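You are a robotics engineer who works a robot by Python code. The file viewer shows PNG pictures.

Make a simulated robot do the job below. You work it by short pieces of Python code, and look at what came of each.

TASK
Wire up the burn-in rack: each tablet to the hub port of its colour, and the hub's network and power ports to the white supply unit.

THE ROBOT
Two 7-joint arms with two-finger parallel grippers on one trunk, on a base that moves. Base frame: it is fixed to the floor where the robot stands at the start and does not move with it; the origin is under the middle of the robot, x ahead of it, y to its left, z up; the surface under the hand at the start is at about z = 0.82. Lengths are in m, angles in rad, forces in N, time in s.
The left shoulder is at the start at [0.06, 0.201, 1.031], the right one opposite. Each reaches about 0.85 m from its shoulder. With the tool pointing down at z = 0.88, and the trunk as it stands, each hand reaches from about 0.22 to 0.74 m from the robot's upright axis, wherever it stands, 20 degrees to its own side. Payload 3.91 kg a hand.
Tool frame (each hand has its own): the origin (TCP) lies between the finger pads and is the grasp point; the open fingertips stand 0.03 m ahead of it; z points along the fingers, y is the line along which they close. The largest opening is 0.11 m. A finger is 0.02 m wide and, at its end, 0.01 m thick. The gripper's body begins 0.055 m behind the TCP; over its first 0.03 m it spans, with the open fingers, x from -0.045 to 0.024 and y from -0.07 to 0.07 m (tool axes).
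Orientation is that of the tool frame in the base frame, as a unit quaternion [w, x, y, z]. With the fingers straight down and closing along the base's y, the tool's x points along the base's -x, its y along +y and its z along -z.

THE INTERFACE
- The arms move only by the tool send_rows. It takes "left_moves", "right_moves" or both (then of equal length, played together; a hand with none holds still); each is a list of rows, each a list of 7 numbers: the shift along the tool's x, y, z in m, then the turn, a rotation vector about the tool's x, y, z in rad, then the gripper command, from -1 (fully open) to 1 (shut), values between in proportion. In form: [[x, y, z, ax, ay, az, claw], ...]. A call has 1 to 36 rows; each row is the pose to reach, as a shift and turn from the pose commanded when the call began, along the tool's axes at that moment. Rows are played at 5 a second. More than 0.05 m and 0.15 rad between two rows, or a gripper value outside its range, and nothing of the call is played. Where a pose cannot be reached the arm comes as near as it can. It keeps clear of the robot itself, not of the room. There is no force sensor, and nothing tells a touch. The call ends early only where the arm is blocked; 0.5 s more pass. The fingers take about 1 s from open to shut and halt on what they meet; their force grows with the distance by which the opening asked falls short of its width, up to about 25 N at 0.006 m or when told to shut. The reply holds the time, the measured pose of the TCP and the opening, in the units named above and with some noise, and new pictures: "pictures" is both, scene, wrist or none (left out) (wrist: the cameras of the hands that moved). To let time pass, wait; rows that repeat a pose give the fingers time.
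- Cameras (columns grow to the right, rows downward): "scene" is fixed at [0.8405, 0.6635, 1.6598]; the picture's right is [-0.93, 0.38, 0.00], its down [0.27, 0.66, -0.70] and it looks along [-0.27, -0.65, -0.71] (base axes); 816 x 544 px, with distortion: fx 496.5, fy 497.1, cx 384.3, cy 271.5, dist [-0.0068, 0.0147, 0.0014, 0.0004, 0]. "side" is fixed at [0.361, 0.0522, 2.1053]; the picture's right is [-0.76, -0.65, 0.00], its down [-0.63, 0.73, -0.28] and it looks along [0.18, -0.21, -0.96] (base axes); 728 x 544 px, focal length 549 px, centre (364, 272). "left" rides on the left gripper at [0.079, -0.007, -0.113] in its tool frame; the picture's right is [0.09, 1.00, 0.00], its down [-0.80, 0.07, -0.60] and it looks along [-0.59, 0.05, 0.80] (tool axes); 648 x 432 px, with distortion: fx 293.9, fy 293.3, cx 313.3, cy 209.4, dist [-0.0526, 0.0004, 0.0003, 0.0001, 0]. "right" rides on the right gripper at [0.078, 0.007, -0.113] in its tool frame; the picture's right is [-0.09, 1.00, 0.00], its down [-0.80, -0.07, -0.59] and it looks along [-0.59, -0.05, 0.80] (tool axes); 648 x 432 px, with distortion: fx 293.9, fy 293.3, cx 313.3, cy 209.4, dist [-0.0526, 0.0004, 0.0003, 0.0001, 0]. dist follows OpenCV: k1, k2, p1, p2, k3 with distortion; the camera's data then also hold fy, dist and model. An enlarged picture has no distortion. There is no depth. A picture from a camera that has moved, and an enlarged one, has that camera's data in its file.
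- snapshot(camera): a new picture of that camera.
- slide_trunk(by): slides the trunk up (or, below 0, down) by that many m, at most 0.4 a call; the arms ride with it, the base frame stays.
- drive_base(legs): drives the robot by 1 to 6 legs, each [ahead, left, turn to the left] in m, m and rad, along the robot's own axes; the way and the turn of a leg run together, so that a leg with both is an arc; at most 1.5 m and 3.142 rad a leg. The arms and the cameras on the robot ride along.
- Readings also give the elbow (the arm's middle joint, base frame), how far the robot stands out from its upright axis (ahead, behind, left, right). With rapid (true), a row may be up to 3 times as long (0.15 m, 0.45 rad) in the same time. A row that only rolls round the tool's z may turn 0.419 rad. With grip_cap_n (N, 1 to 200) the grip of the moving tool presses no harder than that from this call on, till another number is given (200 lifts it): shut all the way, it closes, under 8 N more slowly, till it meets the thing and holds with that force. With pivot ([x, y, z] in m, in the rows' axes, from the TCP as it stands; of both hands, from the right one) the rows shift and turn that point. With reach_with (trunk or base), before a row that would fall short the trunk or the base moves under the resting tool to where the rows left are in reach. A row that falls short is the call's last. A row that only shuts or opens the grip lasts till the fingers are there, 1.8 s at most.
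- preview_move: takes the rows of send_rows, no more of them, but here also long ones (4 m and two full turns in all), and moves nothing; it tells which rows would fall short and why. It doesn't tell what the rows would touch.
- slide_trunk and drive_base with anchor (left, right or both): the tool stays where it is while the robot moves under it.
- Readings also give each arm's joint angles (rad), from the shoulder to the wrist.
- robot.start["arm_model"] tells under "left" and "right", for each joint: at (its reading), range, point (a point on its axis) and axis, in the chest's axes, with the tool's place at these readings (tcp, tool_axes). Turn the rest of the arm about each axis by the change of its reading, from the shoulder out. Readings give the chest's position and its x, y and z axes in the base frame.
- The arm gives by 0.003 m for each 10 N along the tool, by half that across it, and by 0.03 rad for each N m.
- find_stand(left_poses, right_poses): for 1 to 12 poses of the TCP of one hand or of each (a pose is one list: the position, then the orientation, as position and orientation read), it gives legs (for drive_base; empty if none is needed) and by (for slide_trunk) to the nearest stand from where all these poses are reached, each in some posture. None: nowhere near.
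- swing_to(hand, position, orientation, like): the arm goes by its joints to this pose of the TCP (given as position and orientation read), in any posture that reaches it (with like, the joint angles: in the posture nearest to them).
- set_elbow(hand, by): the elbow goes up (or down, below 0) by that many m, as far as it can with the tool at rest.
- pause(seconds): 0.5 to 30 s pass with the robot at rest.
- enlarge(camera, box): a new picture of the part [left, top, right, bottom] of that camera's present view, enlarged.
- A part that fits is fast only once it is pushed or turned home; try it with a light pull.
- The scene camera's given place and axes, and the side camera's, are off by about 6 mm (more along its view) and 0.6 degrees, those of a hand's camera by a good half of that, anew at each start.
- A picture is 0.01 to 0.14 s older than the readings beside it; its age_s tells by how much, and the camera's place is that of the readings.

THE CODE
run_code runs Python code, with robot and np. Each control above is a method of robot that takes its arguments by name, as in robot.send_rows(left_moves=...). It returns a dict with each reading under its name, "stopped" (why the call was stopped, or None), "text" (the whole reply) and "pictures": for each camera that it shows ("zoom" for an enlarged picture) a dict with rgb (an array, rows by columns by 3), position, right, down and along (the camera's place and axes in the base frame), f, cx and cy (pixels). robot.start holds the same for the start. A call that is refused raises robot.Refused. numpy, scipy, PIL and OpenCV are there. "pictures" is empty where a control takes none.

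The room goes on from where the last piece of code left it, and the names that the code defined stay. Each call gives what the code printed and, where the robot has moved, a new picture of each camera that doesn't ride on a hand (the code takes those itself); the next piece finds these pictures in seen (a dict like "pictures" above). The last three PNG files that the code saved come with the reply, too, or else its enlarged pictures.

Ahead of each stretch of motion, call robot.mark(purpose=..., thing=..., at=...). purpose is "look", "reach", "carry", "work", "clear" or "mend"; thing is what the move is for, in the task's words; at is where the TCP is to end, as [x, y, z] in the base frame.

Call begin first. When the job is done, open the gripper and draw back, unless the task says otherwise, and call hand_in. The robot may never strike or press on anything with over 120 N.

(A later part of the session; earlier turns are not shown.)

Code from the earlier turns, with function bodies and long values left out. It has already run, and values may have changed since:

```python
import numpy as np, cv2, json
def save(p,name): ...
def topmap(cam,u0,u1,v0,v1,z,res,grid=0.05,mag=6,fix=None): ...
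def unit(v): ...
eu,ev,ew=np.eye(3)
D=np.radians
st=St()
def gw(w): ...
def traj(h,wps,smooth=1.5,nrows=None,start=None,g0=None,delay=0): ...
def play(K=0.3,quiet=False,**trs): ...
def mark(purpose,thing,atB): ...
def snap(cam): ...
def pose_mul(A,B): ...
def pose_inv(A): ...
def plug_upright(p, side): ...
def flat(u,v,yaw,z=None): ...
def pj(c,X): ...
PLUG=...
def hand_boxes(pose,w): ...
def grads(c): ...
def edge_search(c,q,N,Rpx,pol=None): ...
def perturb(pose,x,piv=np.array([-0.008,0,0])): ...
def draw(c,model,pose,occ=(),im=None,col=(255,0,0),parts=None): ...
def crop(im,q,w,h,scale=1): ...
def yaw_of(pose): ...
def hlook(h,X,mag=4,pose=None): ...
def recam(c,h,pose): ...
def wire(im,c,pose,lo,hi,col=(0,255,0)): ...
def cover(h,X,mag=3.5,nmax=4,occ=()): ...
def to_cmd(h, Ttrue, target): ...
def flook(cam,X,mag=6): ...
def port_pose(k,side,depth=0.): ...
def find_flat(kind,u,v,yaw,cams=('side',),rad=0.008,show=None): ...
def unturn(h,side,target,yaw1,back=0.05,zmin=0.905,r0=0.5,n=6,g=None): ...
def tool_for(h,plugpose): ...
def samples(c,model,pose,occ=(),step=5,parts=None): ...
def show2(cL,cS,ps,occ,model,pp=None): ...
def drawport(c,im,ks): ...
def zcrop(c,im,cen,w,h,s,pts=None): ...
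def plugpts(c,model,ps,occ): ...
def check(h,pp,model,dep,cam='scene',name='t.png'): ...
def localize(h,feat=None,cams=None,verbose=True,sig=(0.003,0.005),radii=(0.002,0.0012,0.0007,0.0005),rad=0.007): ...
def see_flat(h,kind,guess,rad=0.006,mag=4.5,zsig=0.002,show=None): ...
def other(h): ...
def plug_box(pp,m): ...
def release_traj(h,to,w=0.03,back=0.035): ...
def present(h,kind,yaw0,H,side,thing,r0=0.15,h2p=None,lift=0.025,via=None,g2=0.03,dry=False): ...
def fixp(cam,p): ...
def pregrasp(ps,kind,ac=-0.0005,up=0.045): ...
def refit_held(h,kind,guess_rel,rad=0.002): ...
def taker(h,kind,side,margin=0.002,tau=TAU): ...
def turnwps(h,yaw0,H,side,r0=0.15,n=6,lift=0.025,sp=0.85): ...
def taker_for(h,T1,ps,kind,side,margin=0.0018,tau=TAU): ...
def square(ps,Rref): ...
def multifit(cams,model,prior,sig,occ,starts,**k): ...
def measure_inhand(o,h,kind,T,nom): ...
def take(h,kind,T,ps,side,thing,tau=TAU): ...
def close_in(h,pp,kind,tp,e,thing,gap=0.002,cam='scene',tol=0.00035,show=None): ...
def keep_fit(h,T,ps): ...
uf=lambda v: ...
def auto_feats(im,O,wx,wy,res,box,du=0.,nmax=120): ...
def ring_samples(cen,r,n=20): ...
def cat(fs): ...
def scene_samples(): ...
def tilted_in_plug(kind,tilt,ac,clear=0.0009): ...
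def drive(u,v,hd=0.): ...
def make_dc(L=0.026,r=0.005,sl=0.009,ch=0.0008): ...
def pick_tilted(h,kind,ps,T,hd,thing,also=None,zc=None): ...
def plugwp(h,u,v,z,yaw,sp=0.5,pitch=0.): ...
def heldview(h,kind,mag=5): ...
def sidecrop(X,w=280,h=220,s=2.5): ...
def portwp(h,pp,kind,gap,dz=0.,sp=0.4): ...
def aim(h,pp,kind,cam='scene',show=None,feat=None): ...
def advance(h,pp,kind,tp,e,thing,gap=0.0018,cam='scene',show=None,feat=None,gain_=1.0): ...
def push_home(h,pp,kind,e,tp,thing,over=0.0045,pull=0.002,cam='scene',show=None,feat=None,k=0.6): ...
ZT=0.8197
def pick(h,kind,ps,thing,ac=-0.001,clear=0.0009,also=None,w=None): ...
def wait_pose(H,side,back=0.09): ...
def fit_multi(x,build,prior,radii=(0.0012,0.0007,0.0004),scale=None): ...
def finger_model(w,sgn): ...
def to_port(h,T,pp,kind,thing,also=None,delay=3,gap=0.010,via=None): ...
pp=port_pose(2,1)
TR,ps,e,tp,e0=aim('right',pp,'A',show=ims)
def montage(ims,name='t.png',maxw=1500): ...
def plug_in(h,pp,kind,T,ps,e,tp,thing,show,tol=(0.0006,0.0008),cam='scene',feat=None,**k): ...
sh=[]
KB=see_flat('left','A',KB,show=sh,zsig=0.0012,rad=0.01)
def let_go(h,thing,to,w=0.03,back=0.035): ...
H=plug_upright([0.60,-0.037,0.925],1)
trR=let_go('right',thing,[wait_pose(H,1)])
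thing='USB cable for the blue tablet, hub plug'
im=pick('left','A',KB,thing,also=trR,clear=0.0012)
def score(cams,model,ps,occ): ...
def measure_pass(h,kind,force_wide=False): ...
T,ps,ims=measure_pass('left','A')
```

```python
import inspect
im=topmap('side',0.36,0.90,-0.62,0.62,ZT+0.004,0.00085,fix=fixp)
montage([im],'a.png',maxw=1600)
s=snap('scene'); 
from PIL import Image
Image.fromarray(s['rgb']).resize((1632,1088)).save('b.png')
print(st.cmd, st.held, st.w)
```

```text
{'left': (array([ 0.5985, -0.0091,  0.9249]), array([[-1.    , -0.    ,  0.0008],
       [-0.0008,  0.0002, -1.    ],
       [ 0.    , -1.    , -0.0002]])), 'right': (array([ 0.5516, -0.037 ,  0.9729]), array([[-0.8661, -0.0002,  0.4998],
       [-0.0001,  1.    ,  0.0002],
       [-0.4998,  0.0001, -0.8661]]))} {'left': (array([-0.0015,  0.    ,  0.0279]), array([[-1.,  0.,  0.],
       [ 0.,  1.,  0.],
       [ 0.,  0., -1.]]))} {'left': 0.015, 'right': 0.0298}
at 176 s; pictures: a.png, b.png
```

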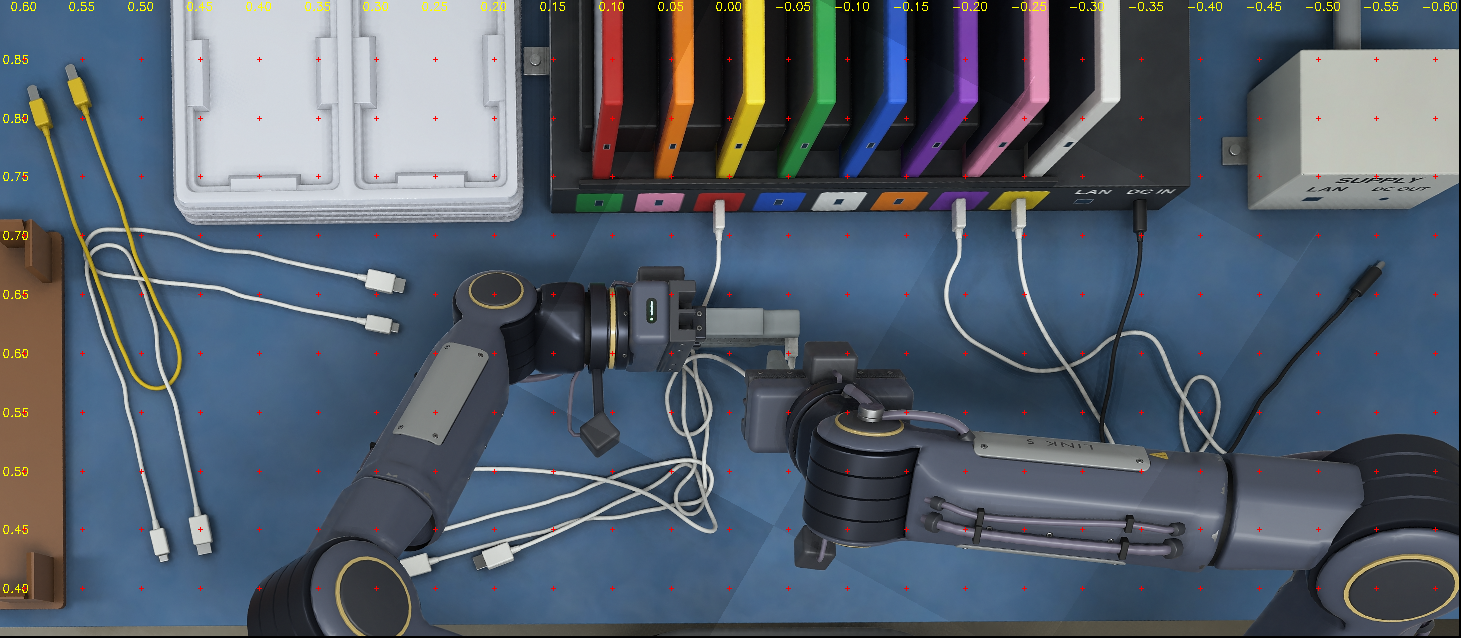

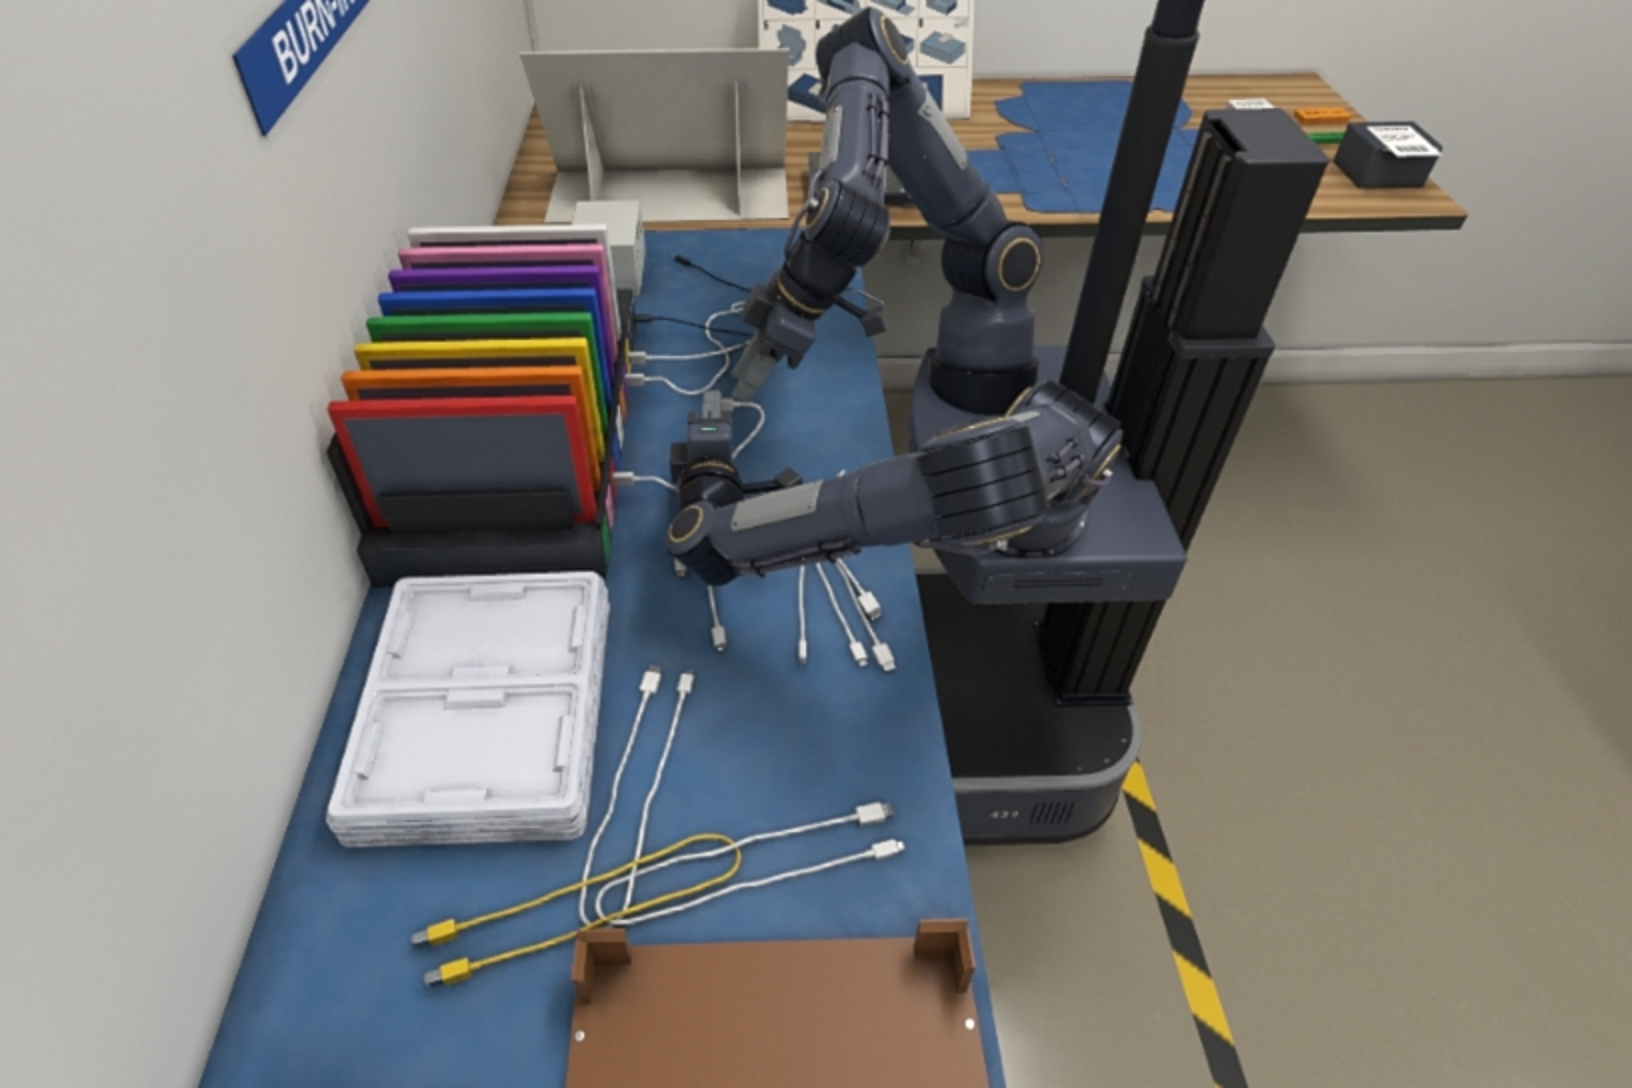

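```python
sh=[]
nxt=find_flat('A',0.427,0.205,108,show=sh)
n5=find_flat('A',0.417,0.277,105,cams=('scene',),show=sh)
T,ims=take('left','A',T,ps,1,thing)
c=flook('side',[0.43,0.22,ZT],6)
montage(sh+ims+[c['rgb']])
```

```text
found A [0.4236 0.2083 0.8237] yaw 110.4 [39] [0.26]
 found A [0.4154 0.2784 0.8237] yaw 105.4 [38] [0.48]
 picker reaches back to -10.9 mm; taker at -19.9, 9.6
t=177.5 right at [ 0.5667 -0.0329  0.9412] err mm [-2.1  1.1 -1. ] mrad [-2.1 -6.9 -0.7] w 0.0298 q [-0.46  0.78  0.75  1.61 -1.2   1.32  1.57]
  taker width 0.007
 loc right n 269 med 0.23 dx [-1.2  0.2 -0.  -2.4 -3.   4.8] sd [0.31 0.12 0.41]
  in taker [-16.9007   0.1757  30.8022] nominal [-17.251    0.      30.3283] mrad [ -1. -14.  -3.] [41, 43] [0.43, 0.42] 2.02
at 179 s; pictures: scene, side, t.png
```

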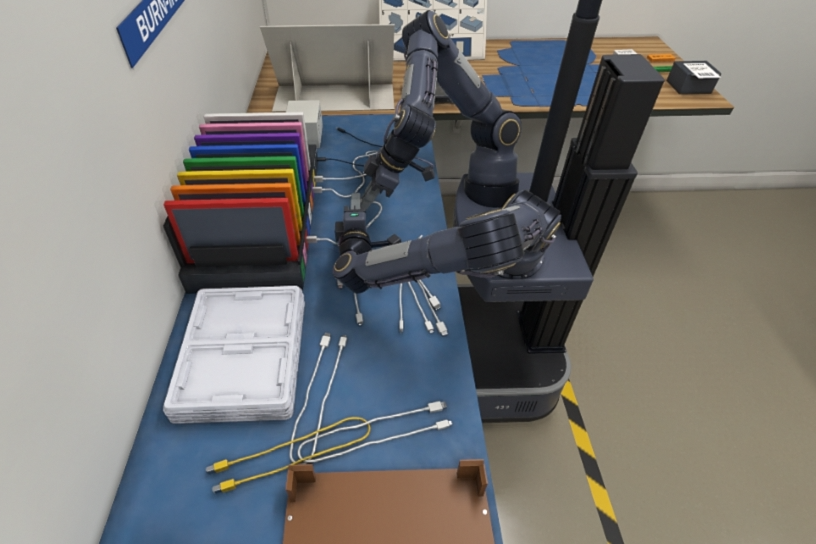

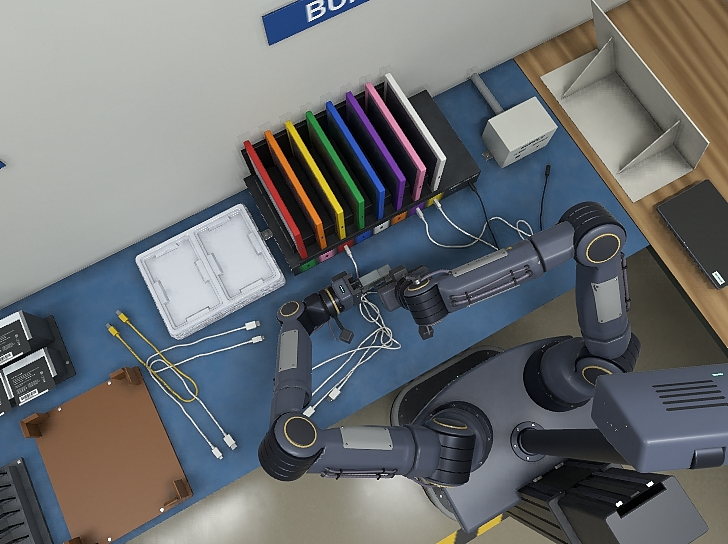

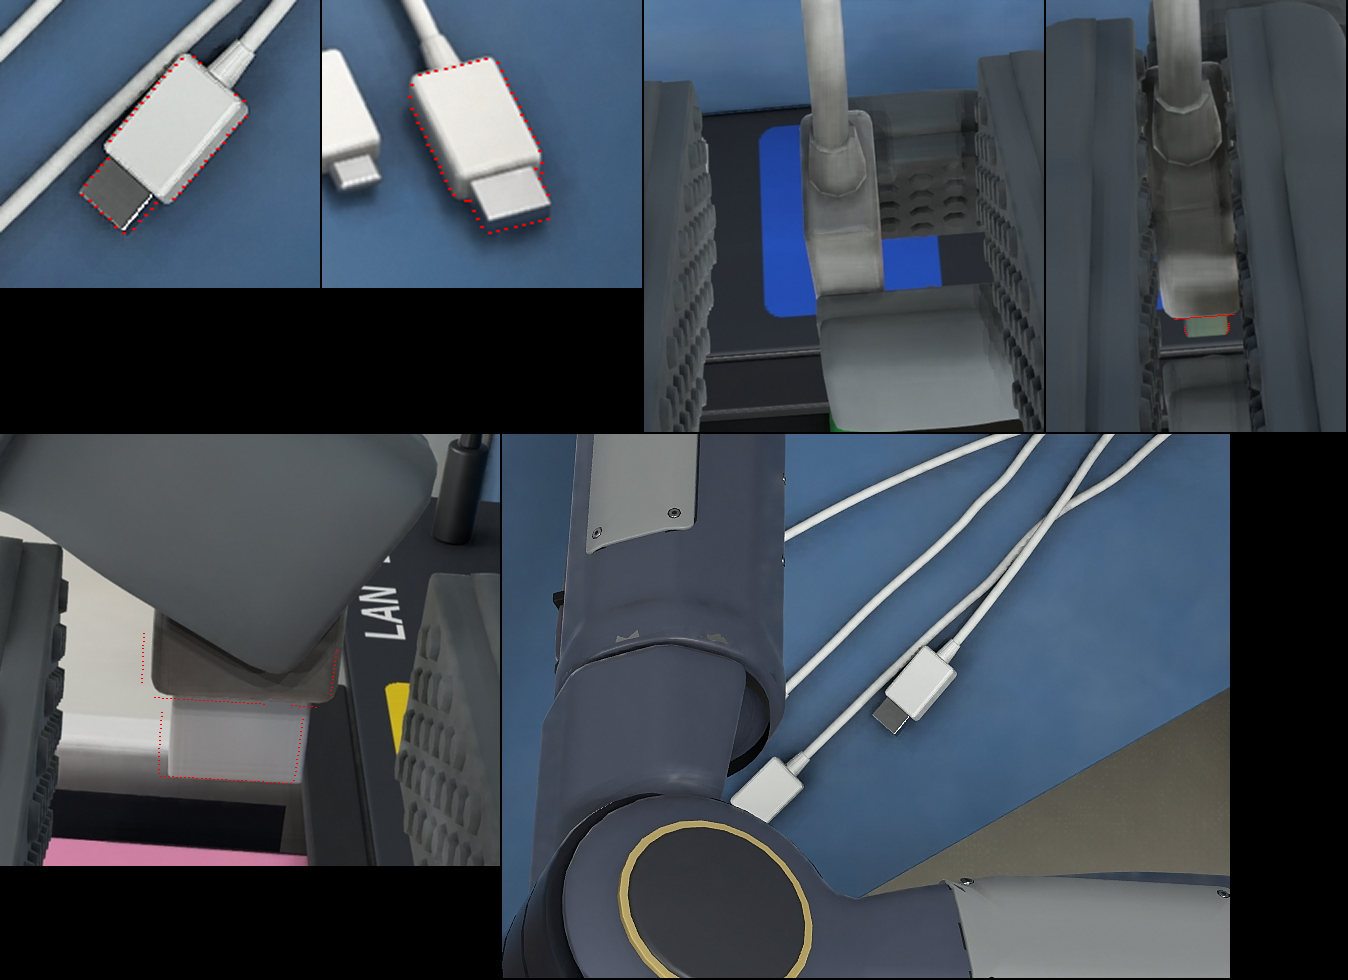

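```python
pp=port_pose(3,1)
to_port('right',T['right'],pp,'A',thing,also=traj('left',unturn('left',1,pregrasp(n5,'A',-0.001),D(yaw_of(n5)),r0=0.3,g=gw(0.022))))
sh=[]
T,ps,e,tp,e0=aim('right',pp,'A',show=sh)
c=hlook('left',[0.425,0.25,ZT],2.5)
montage(sh+[c['rgb']])
```

```text
{'right': (11, np.float64(0.69), np.float64(0.04)), 'left': (22, np.float64(0.62), np.float64(0.16))} {'hands': (0.0045, 0), 'r:table': (0.017, 21), 'r:hub': (0.0191, 21)}
 loc right n 284 med 0.24 dx [-1.   0.   0.3  1.4  1.9  1.4] sd [0.03 0.04 0.08]
 plug by hand mm [-19.05   0.07  -0.58] by fit [-18.03   1.45  -0.4 ] tip [-9.04  1.86 -0.44] mrad [ 4.  5. 46.] [55, 43] [0.34, 0.47] 3.49
at 184 s; pictures: scene, side, t.png
```

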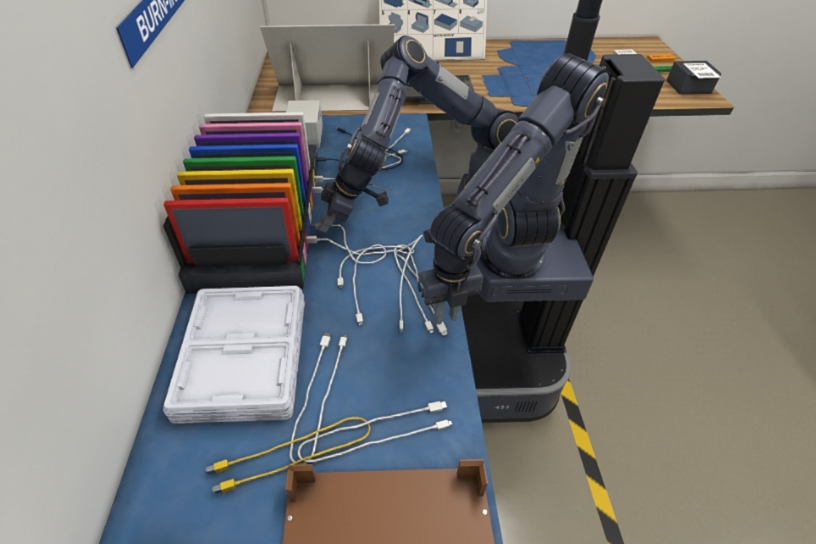

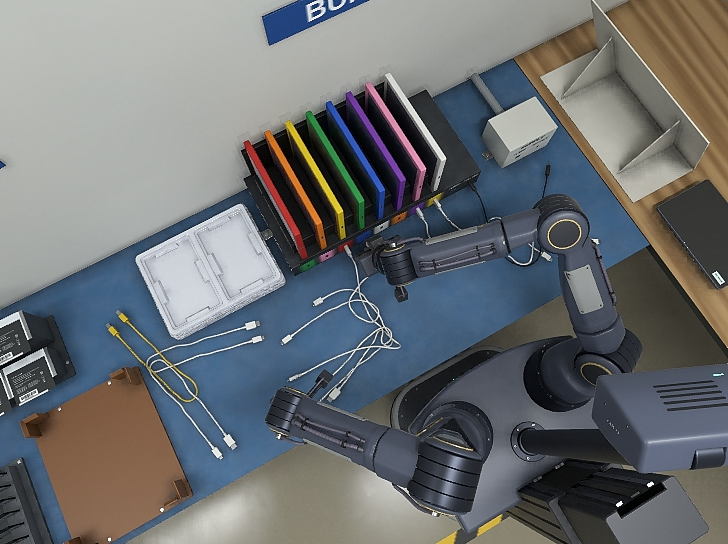

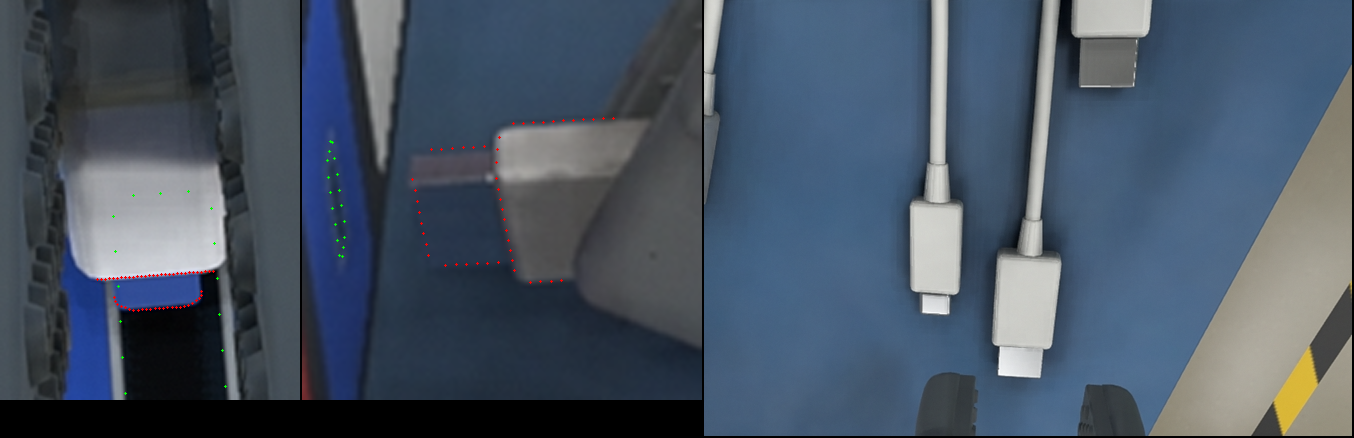

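```python
sh=[]
ok=plug_in('right',pp,'A',T,ps,e,tp,thing,sh)
p5=see_flat('left','A',n5,rad=0.005,zsig=0.0012,show=sh)
p5c=see_flat('left','C',flat(0.439,0.272,D(105),ZT+0.0035),rad=0.008,zsig=0.0012,show=sh)
print(pose_mul(pose_inv(p5),p5c)[0]*1e3)
montage(sh)
```

```text
loc right n 284 med 0.28 dx [-0.9 -0.1  0.3 -3.7  4.7  0.1] sd [0.03 0.04 0.06]
 plug by hand mm [-10.67   0.04  -0.07] by fit [-10.67   0.06  -0.07] tip [-1.67  0.1  -0.13] mrad [-2.  6.  5.] [55, 45] [0.32, 0.42] 3.56
 loc right n 308 med 0.26 dx [-6.   0.   0.4  0.5  9.   5. ] sd [0.03 0.03 0.04]
 pushed: by hand [-0.61 -0.05  0.17] width 0.0069
 loc right n 301 med 0.28 dx [0.5 0.  0.2 2.6 1.9 4.7] sd [0.03 0.03 0.04]
 plug by hand mm [-0.61 -0.    0.14] by fit [-0.37 -0.07  0.19] tip [ 8.62 -0.4   0.2 ] mrad [  4.  -1. -37.] [30, 29] [0.17, 0.49] 4.0
seated True
 seen A [0.4153 0.2781 0.8222] yaw 105.9 tilt [ 2.3 -0.1] [121] [0.32] z over table 0.0025
 seen C [0.4413 0.2714 0.8241] yaw 105.7 tilt [-2.5  2.5] [92] [0.33] z over table 0.0044
[-13.5166 -23.1891   2.464 ]
at 188 s; pictures: scene, side, t.png
```

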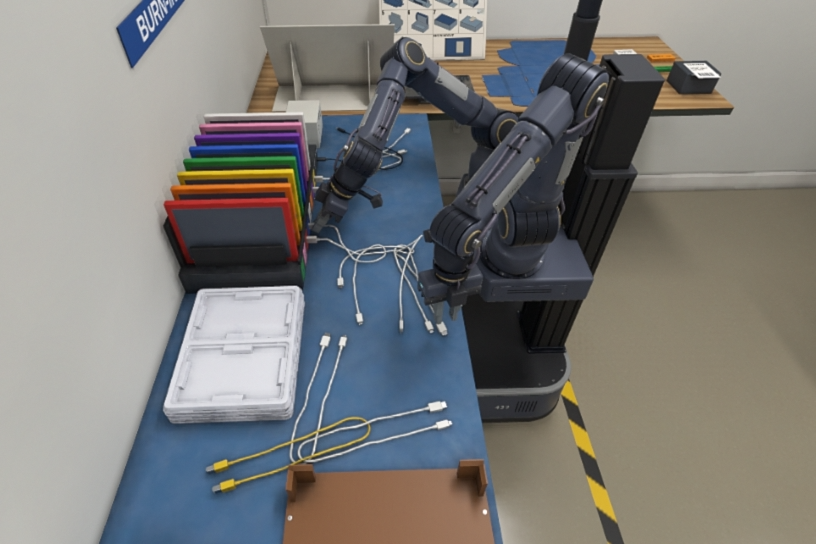

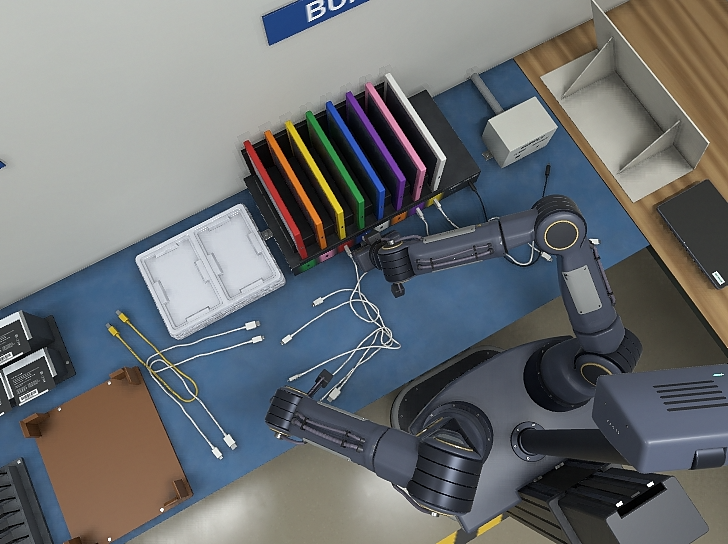

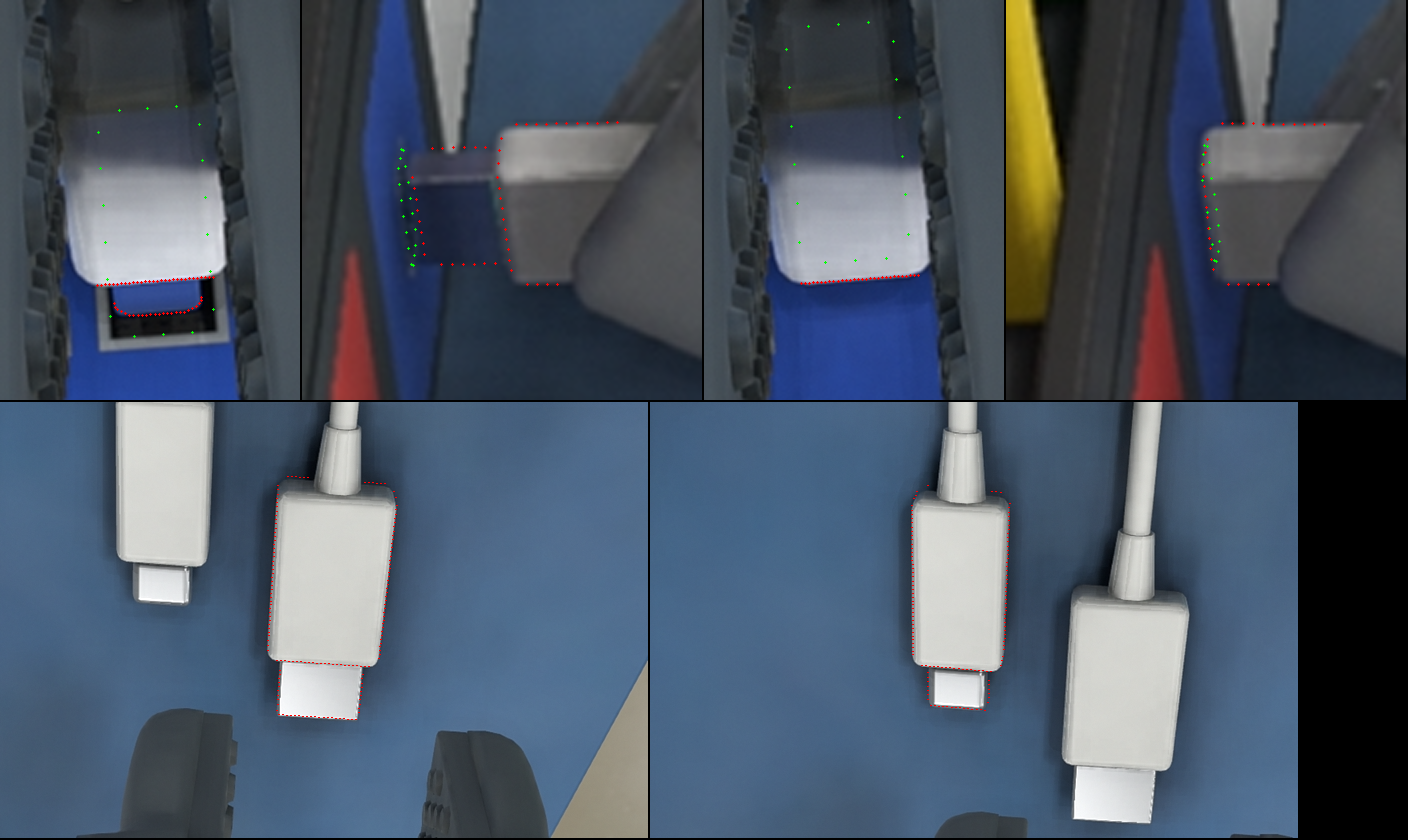

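```python
print(np.round((st.meas['left'][0]-st.cmd['left'][0])*1e3,1))
H=plug_upright([0.60,-0.115,0.925],1)
trR=let_go('right',thing,[wait_pose(H,1)])
thing='USB cable for the orange tablet, hub plug'
pq=(np.r_[p5[0][:2]+0.0003*p5[1][:2,1],ZT+0.0031],p5[1])
im=pick('left','A',pq,thing,also=trR,clear=0.0012,w=0.0195)
montage([im,hlook('left',[0.425,0.25,ZT],2.5)['rgb']])
```

```text
[1.8 1.3 1. ]
 before closing, in tool [-0.5 -0.9 28.3] [153] [0.42]
Traceback (most recent call last):
  File "code93", line 6, in <module>
    im=pick('left','A',pq,thing,also=trR,clear=0.0012,w=0.0195)
  File "code78", line 28, in pick
    if not(abs(rel[1])<0.0035 and abs(rel[0]-ac)<0.002 and rel[2]<0.0338-m['t']/2*1.4): montage([draw(c,m,p2,occ)]); raise RuntimeError('plug not where expected')
                                                                                                                     ^^^^^^^^^^^^^^^^^^^^^^^^^^^^^^^^^^^^^^^^^^^^^
RuntimeError: plug not where expected
at 191 s; pictures: scene, side, t.png
```

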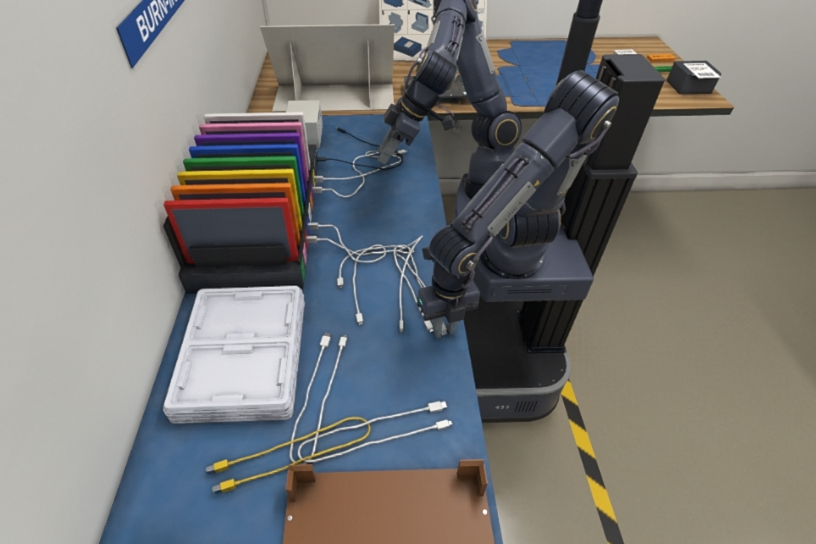

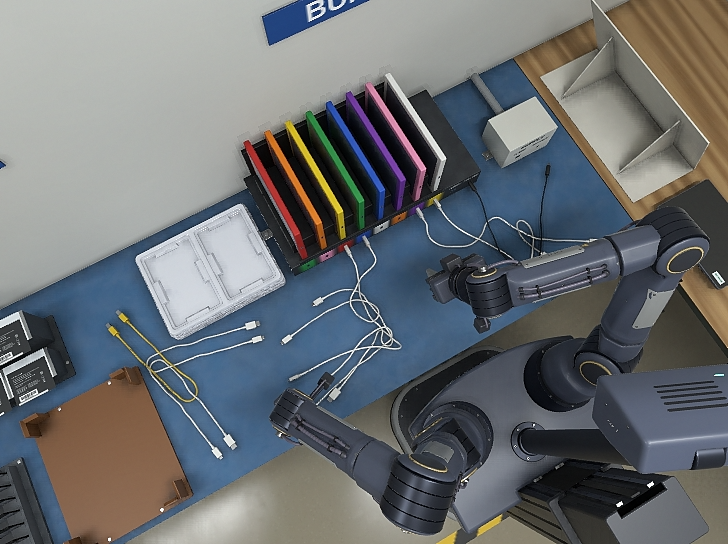

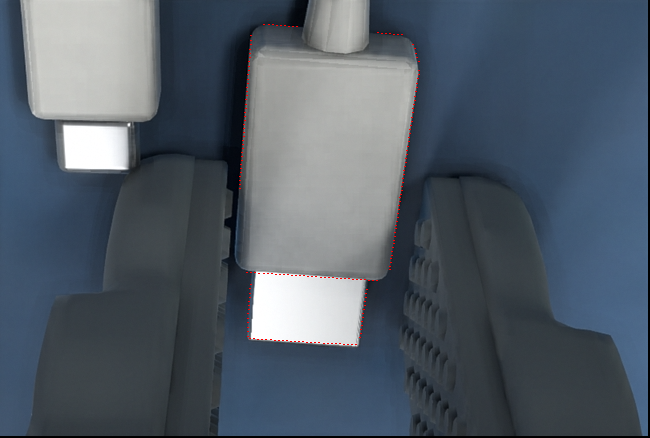

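```python
print(np.round((st.meas['left'][0]-st.cmd['left'][0])*1e3,1), st.meas['left'][0][2]-0.03-ZT)
p,R=st.cmd['left']; play(K=0,quiet=True,left=[(p,R,1.0)])
im=refit_held('left','A',[-0.0005,0,0.0283],rad=0.001); print(st.w['left'],st.held['left'][0])
assert abs(st.w['left']-0.0151)<0.001
trs=present('left','A',yaw_of(p5),H,1,thing,r0=0.4,h2p=taker('left','A',1),lift=0.02,dry=True)
montage([im])
```

```text
[ 1.4  1.9 -0. ] 0.0007000000000000339
 in tool [-0.757  0.    28.023] mrad [-33. -39.   5.] [128] [0.49] w 0.0151
0.0151 [-0.0008  0.      0.028 ]
left {'rows': 26, 'err': np.float64(0.0), 'margin': np.float64(0.51), 'dq': np.float64(0.15), 'q': array([ 0.72,  0.82,  0.77,  1.83,  0.83,  1.01, -0.68])} 
 right {'rows': 27, 'err': np.float64(0.0), 'margin': np.float64(0.65), 'dq': np.float64(0.04), 'q': array([-0.26,  0.53,  0.83,  1.81, -1.09,  1.25,  1.46])} 
 {'hands': (0.0143, 26), 'l:table': (0.0059, 0)}
every row is in reach
at 192 s; pictures: scene, side, t.png
```

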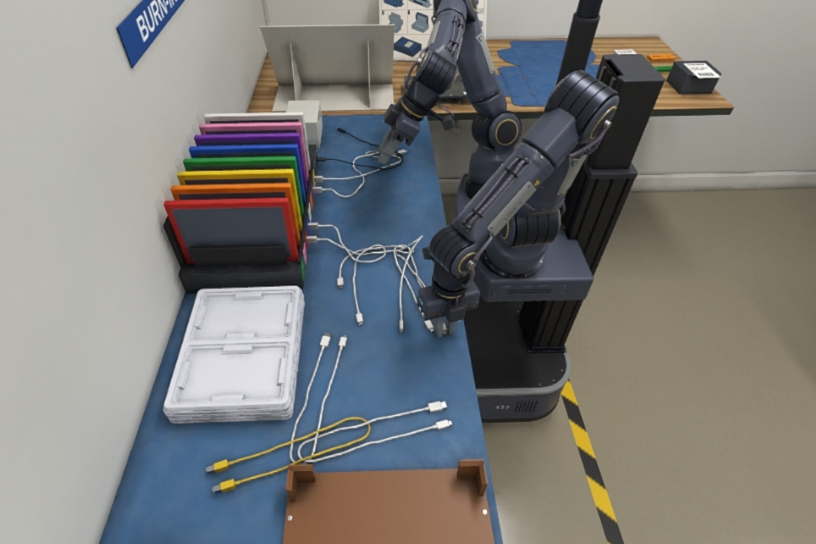

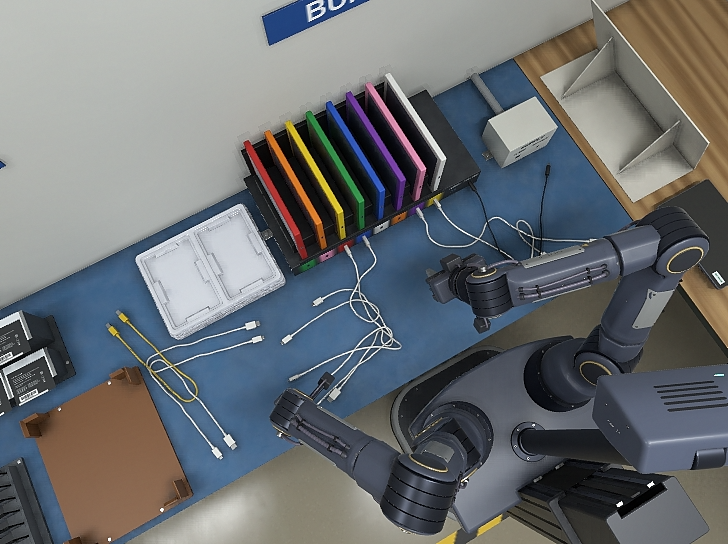

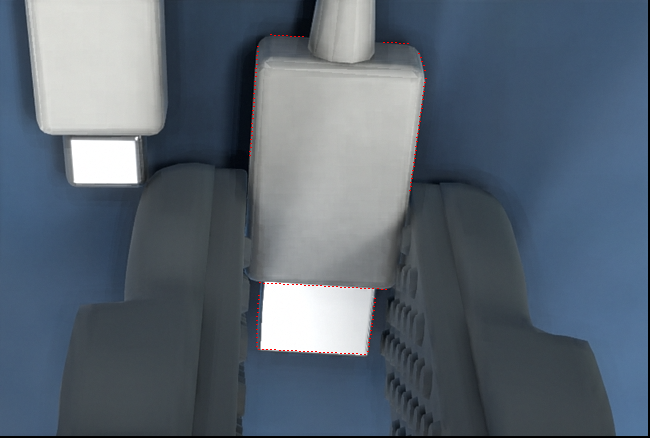

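```python
mark('carry',thing,trs['left'][-1][0]); play(K=0.15,**trs)
T,ps,ims=measure_pass('left','A'); print(st.passok)
montage(ims+[topmap('side',0.36,0.75,-0.25,0.35,ZT+0.004,0.0007,fix=fixp)])
```

```text
t=197.5 left at [ 0.5996 -0.0855  0.9241] err mm [ 0.4  1.4 -0.9] mrad [ 3.1  6.3 -0.4] w 0.0151 q [ 0.72  0.82  0.78  1.83  0.83  1.   -0.67]
t=197.5 right at [ 0.5504 -0.1161  0.9722] err mm [-1.9 -1.1 -0.8] mrad [-0.4 -4.9  3.2] w 0.0300 q [-0.25  0.52  0.85  1.82 -1.1   1.25  1.47]
 loc right n 318 med 0.22 dx [ 0.2 -0.7  0.2  2.  -0.8  8.7] sd [0.58 0.32 0.62]
 plug [ 0.5994 -0.1131  0.9245] shift in grip mm [-0.7 -0.2  1. ] mrad [ 7. -5. 22.] hand offset [-0.1  0.4 -0.2] {'n': [113, 75, 68], 'med': [0.15, 0.16, 0.09], 'score': np.float64(3.77), 's2': np.float64(1.87)}
True
at 197 s; pictures: scene, side, t.png
```

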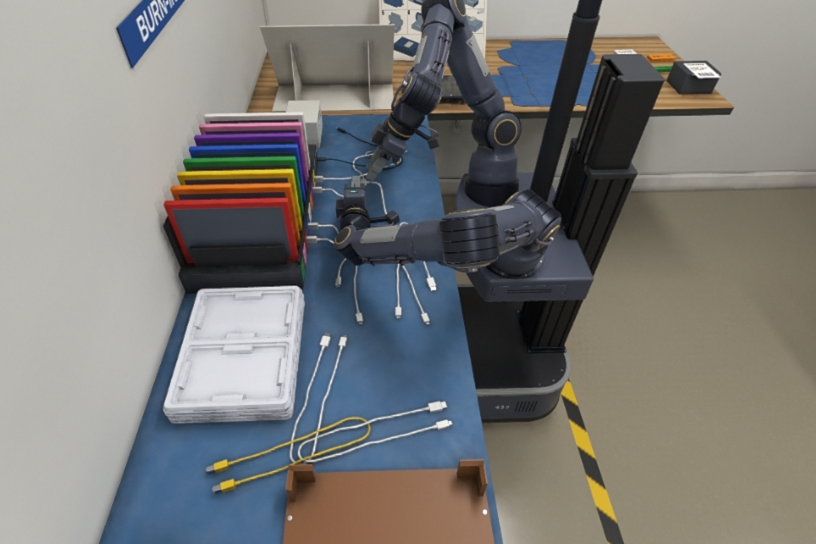

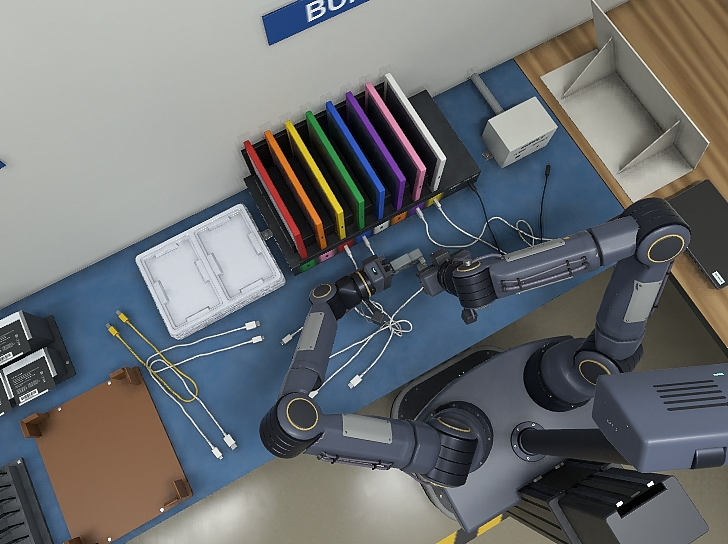

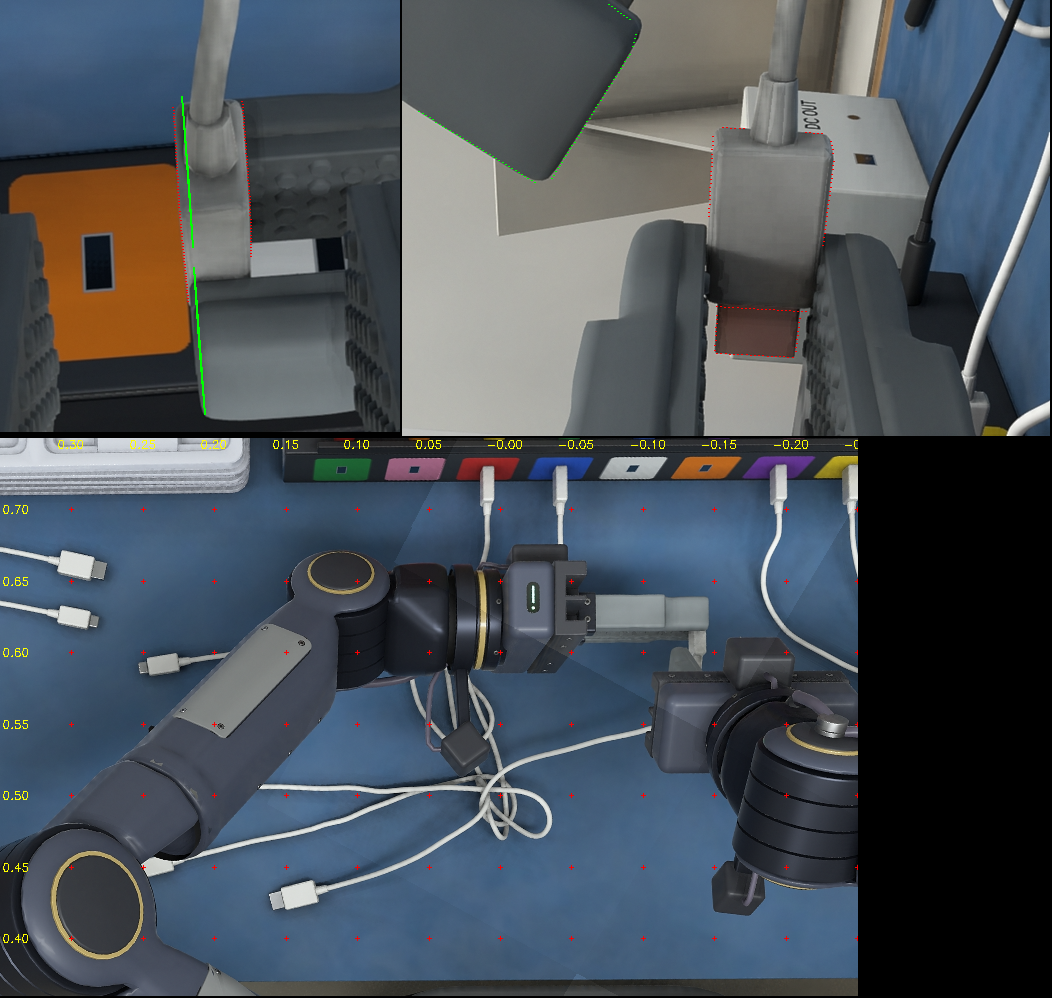

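```python
sh=[]
nxt=find_flat('A',0.427,0.153,103,show=sh)
T,ims=take('left','A',T,ps,1,thing)
pp=port_pose(5,1)
to_port('right',T['right'],pp,'A',thing,also=traj('left',unturn('left',1,pregrasp(nxt,'A',-0.001),D(yaw_of(nxt)),r0=0.3,g=gw(0.028))))
T,ps,e,tp,e0=aim('right',pp,'A',show=sh)
c=hlook('left',nxt[0],2.5)
montage(sh+[c['rgb']]+ims)
```

```text
found A [0.4277 0.1519 0.8237] yaw 103.6 [40] [0.51]
 picker reaches back to -10.1 mm; taker at -19.1, 9.6
t=198.7 right at [ 0.5703 -0.1128  0.9433] err mm [-0.1 -0.2  0.7] mrad [-0.4 -4.3  3.4] w 0.0300 q [-0.25  0.6   0.8   1.81 -1.15  1.2   1.48]
  taker width 0.007
 loc right n 221 med 0.04 dx [-1.4 -0.7  0.7  1.9 -0.2  7.7] sd [0.25 0.19 0.45]
  in taker [-17.6564  -0.2785  31.6638] nominal [-16.5253   0.      29.9093] mrad [  9. -59.  10.] [87, 111] [0.87, 0.49] 2.58
  {'right': (11, np.float64(0.8), np.float64(0.05)), 'left': (22, np.float64(0.45), np.float64(0.21))} {'hands': (0.0039, 0), 'r:table': (0.0168, 9), 'r:hub': (0.0194, 21)}
 loc right n 329 med 0.22 dx [-0.6  0.2  0.7  4.6  0.7  2.6] sd [0.03 0.04 0.07]
 plug by hand mm [-18.39   0.03  -0.15] by fit [-19.03  -0.65  -0.03] tip [-10.03  -0.75  -0.08] mrad [  3.   6. -12.] [59, 47] [0.24, 0.73] 3.85
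at 205 s; pictures: scene, side, t.png
```

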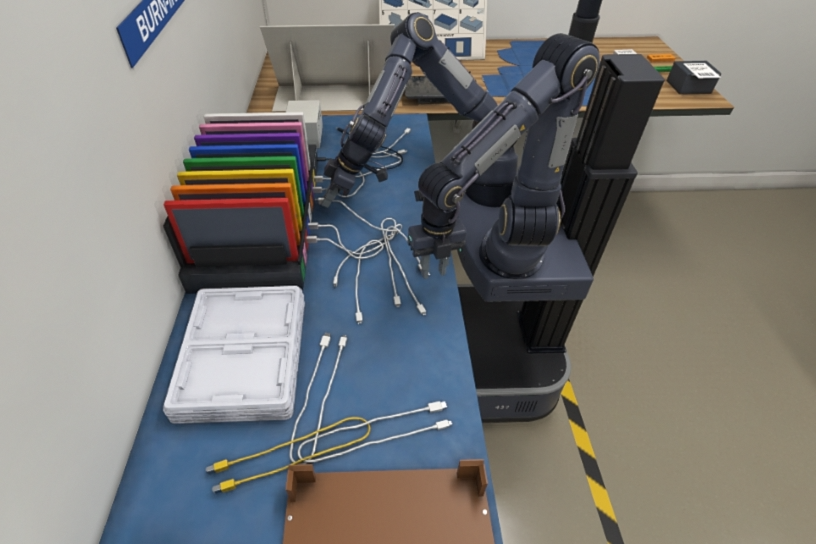

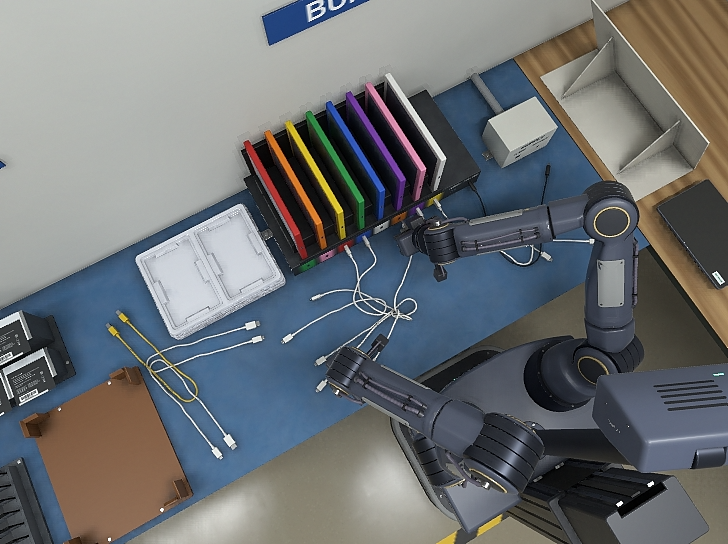

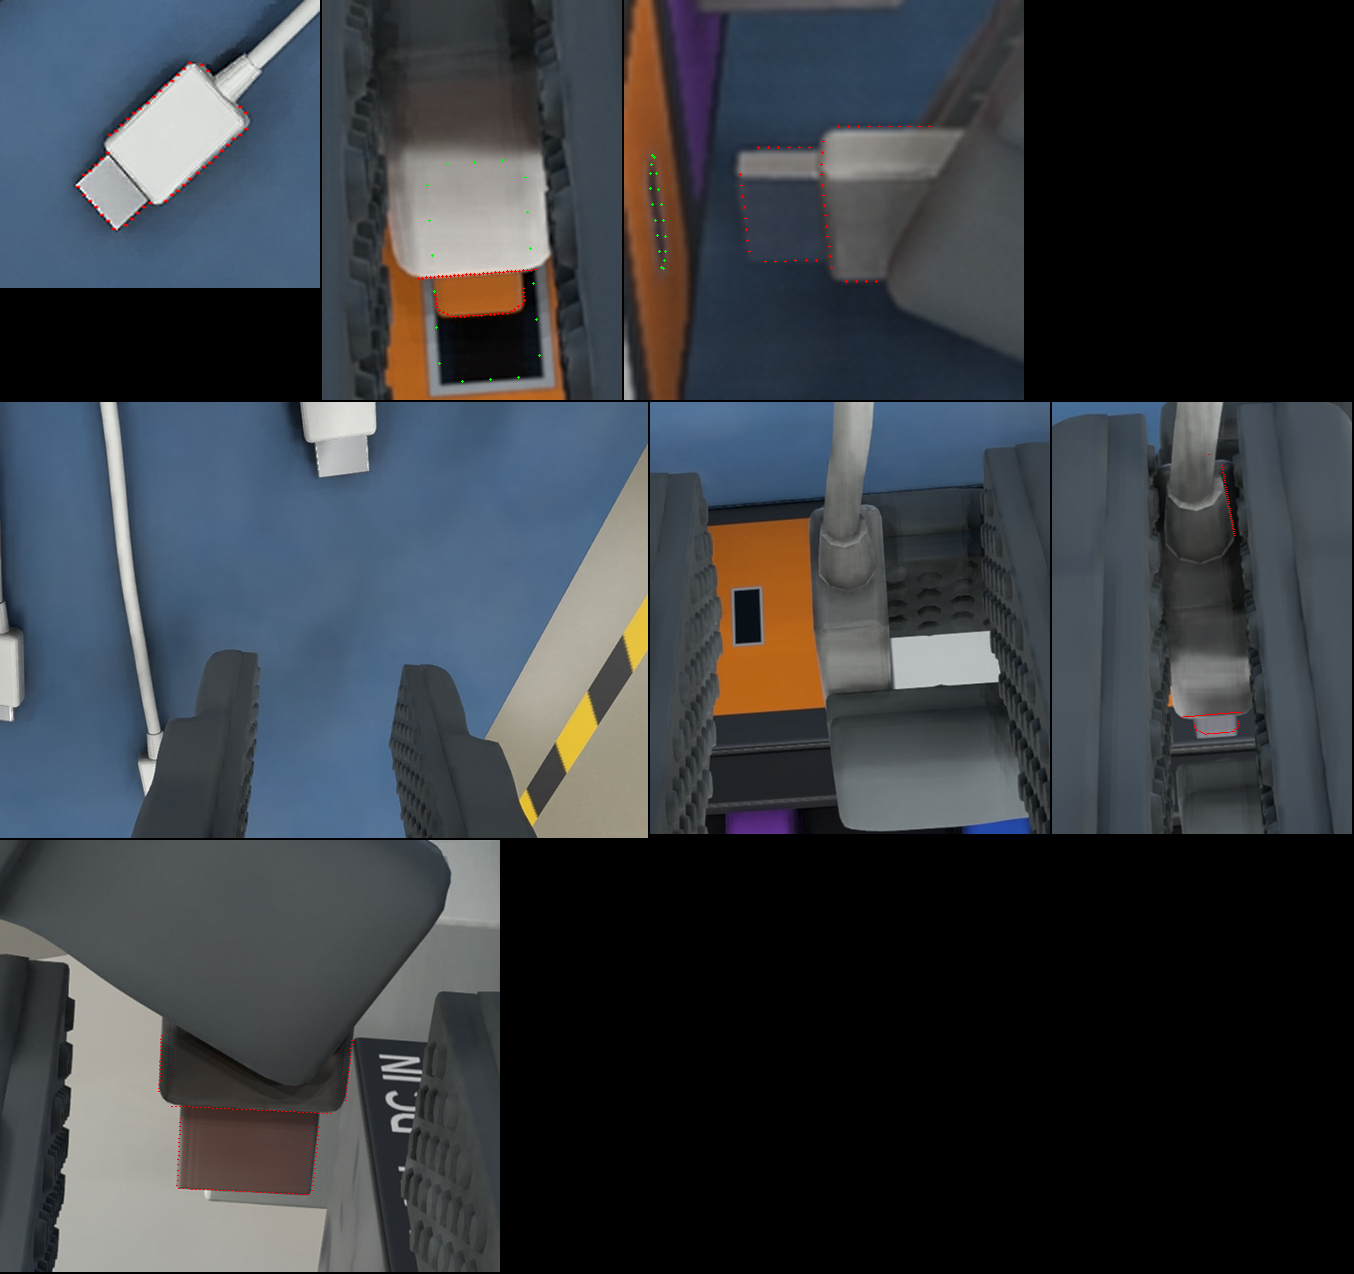

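```python
sh=[]
ok=plug_in('right',pp,'A',T,ps,e,tp,thing,sh)
c=hlook('left',[0.44,0.09,ZT],3)
c2=hlook('left',[0.50,-0.01,ZT],5)
c3=flook('side',[0.52,0.0,ZT],6)
montage(sh+[c['rgb'],c2['rgb'],c3['rgb'],flook('scene',[0.52,0.0,ZT],6)['rgb']],maxw=1600)
```

```text
loc right n 278 med 0.24 dx [-0.2 -0.5  1.1  4.4  0.8  2.5] sd [0.04 0.04 0.06]
 plug by hand mm [-10.49  -0.34  -0.64] by fit [-10.44  -0.34  -0.61] tip [-1.45 -0.42 -0.67] mrad [ 3.  7. -9.] [59, 47] [0.23, 0.56] 3.79
 loc right n 304 med 0.22 dx [-5.  -0.1  1.2  3.   8.4  1. ] sd [0.03 0.03 0.04]
 pushed: by hand [-0.28 -0.05  0.2 ] width 0.0069
 loc right n 268 med 0.22 dx [ 1.5 -0.1  1.   4.3 -1.   2. ] sd [0.04 0.04 0.05]
 plug by hand mm [-0.3  -0.    0.18] by fit [-0.48 -0.05  0.21] tip [ 8.52 -0.09  0.16] mrad [ 2.  5. -4.] [35, 26] [0.31, 0.56] 4.0
seated True
at 209 s; pictures: scene, side, t.png
```

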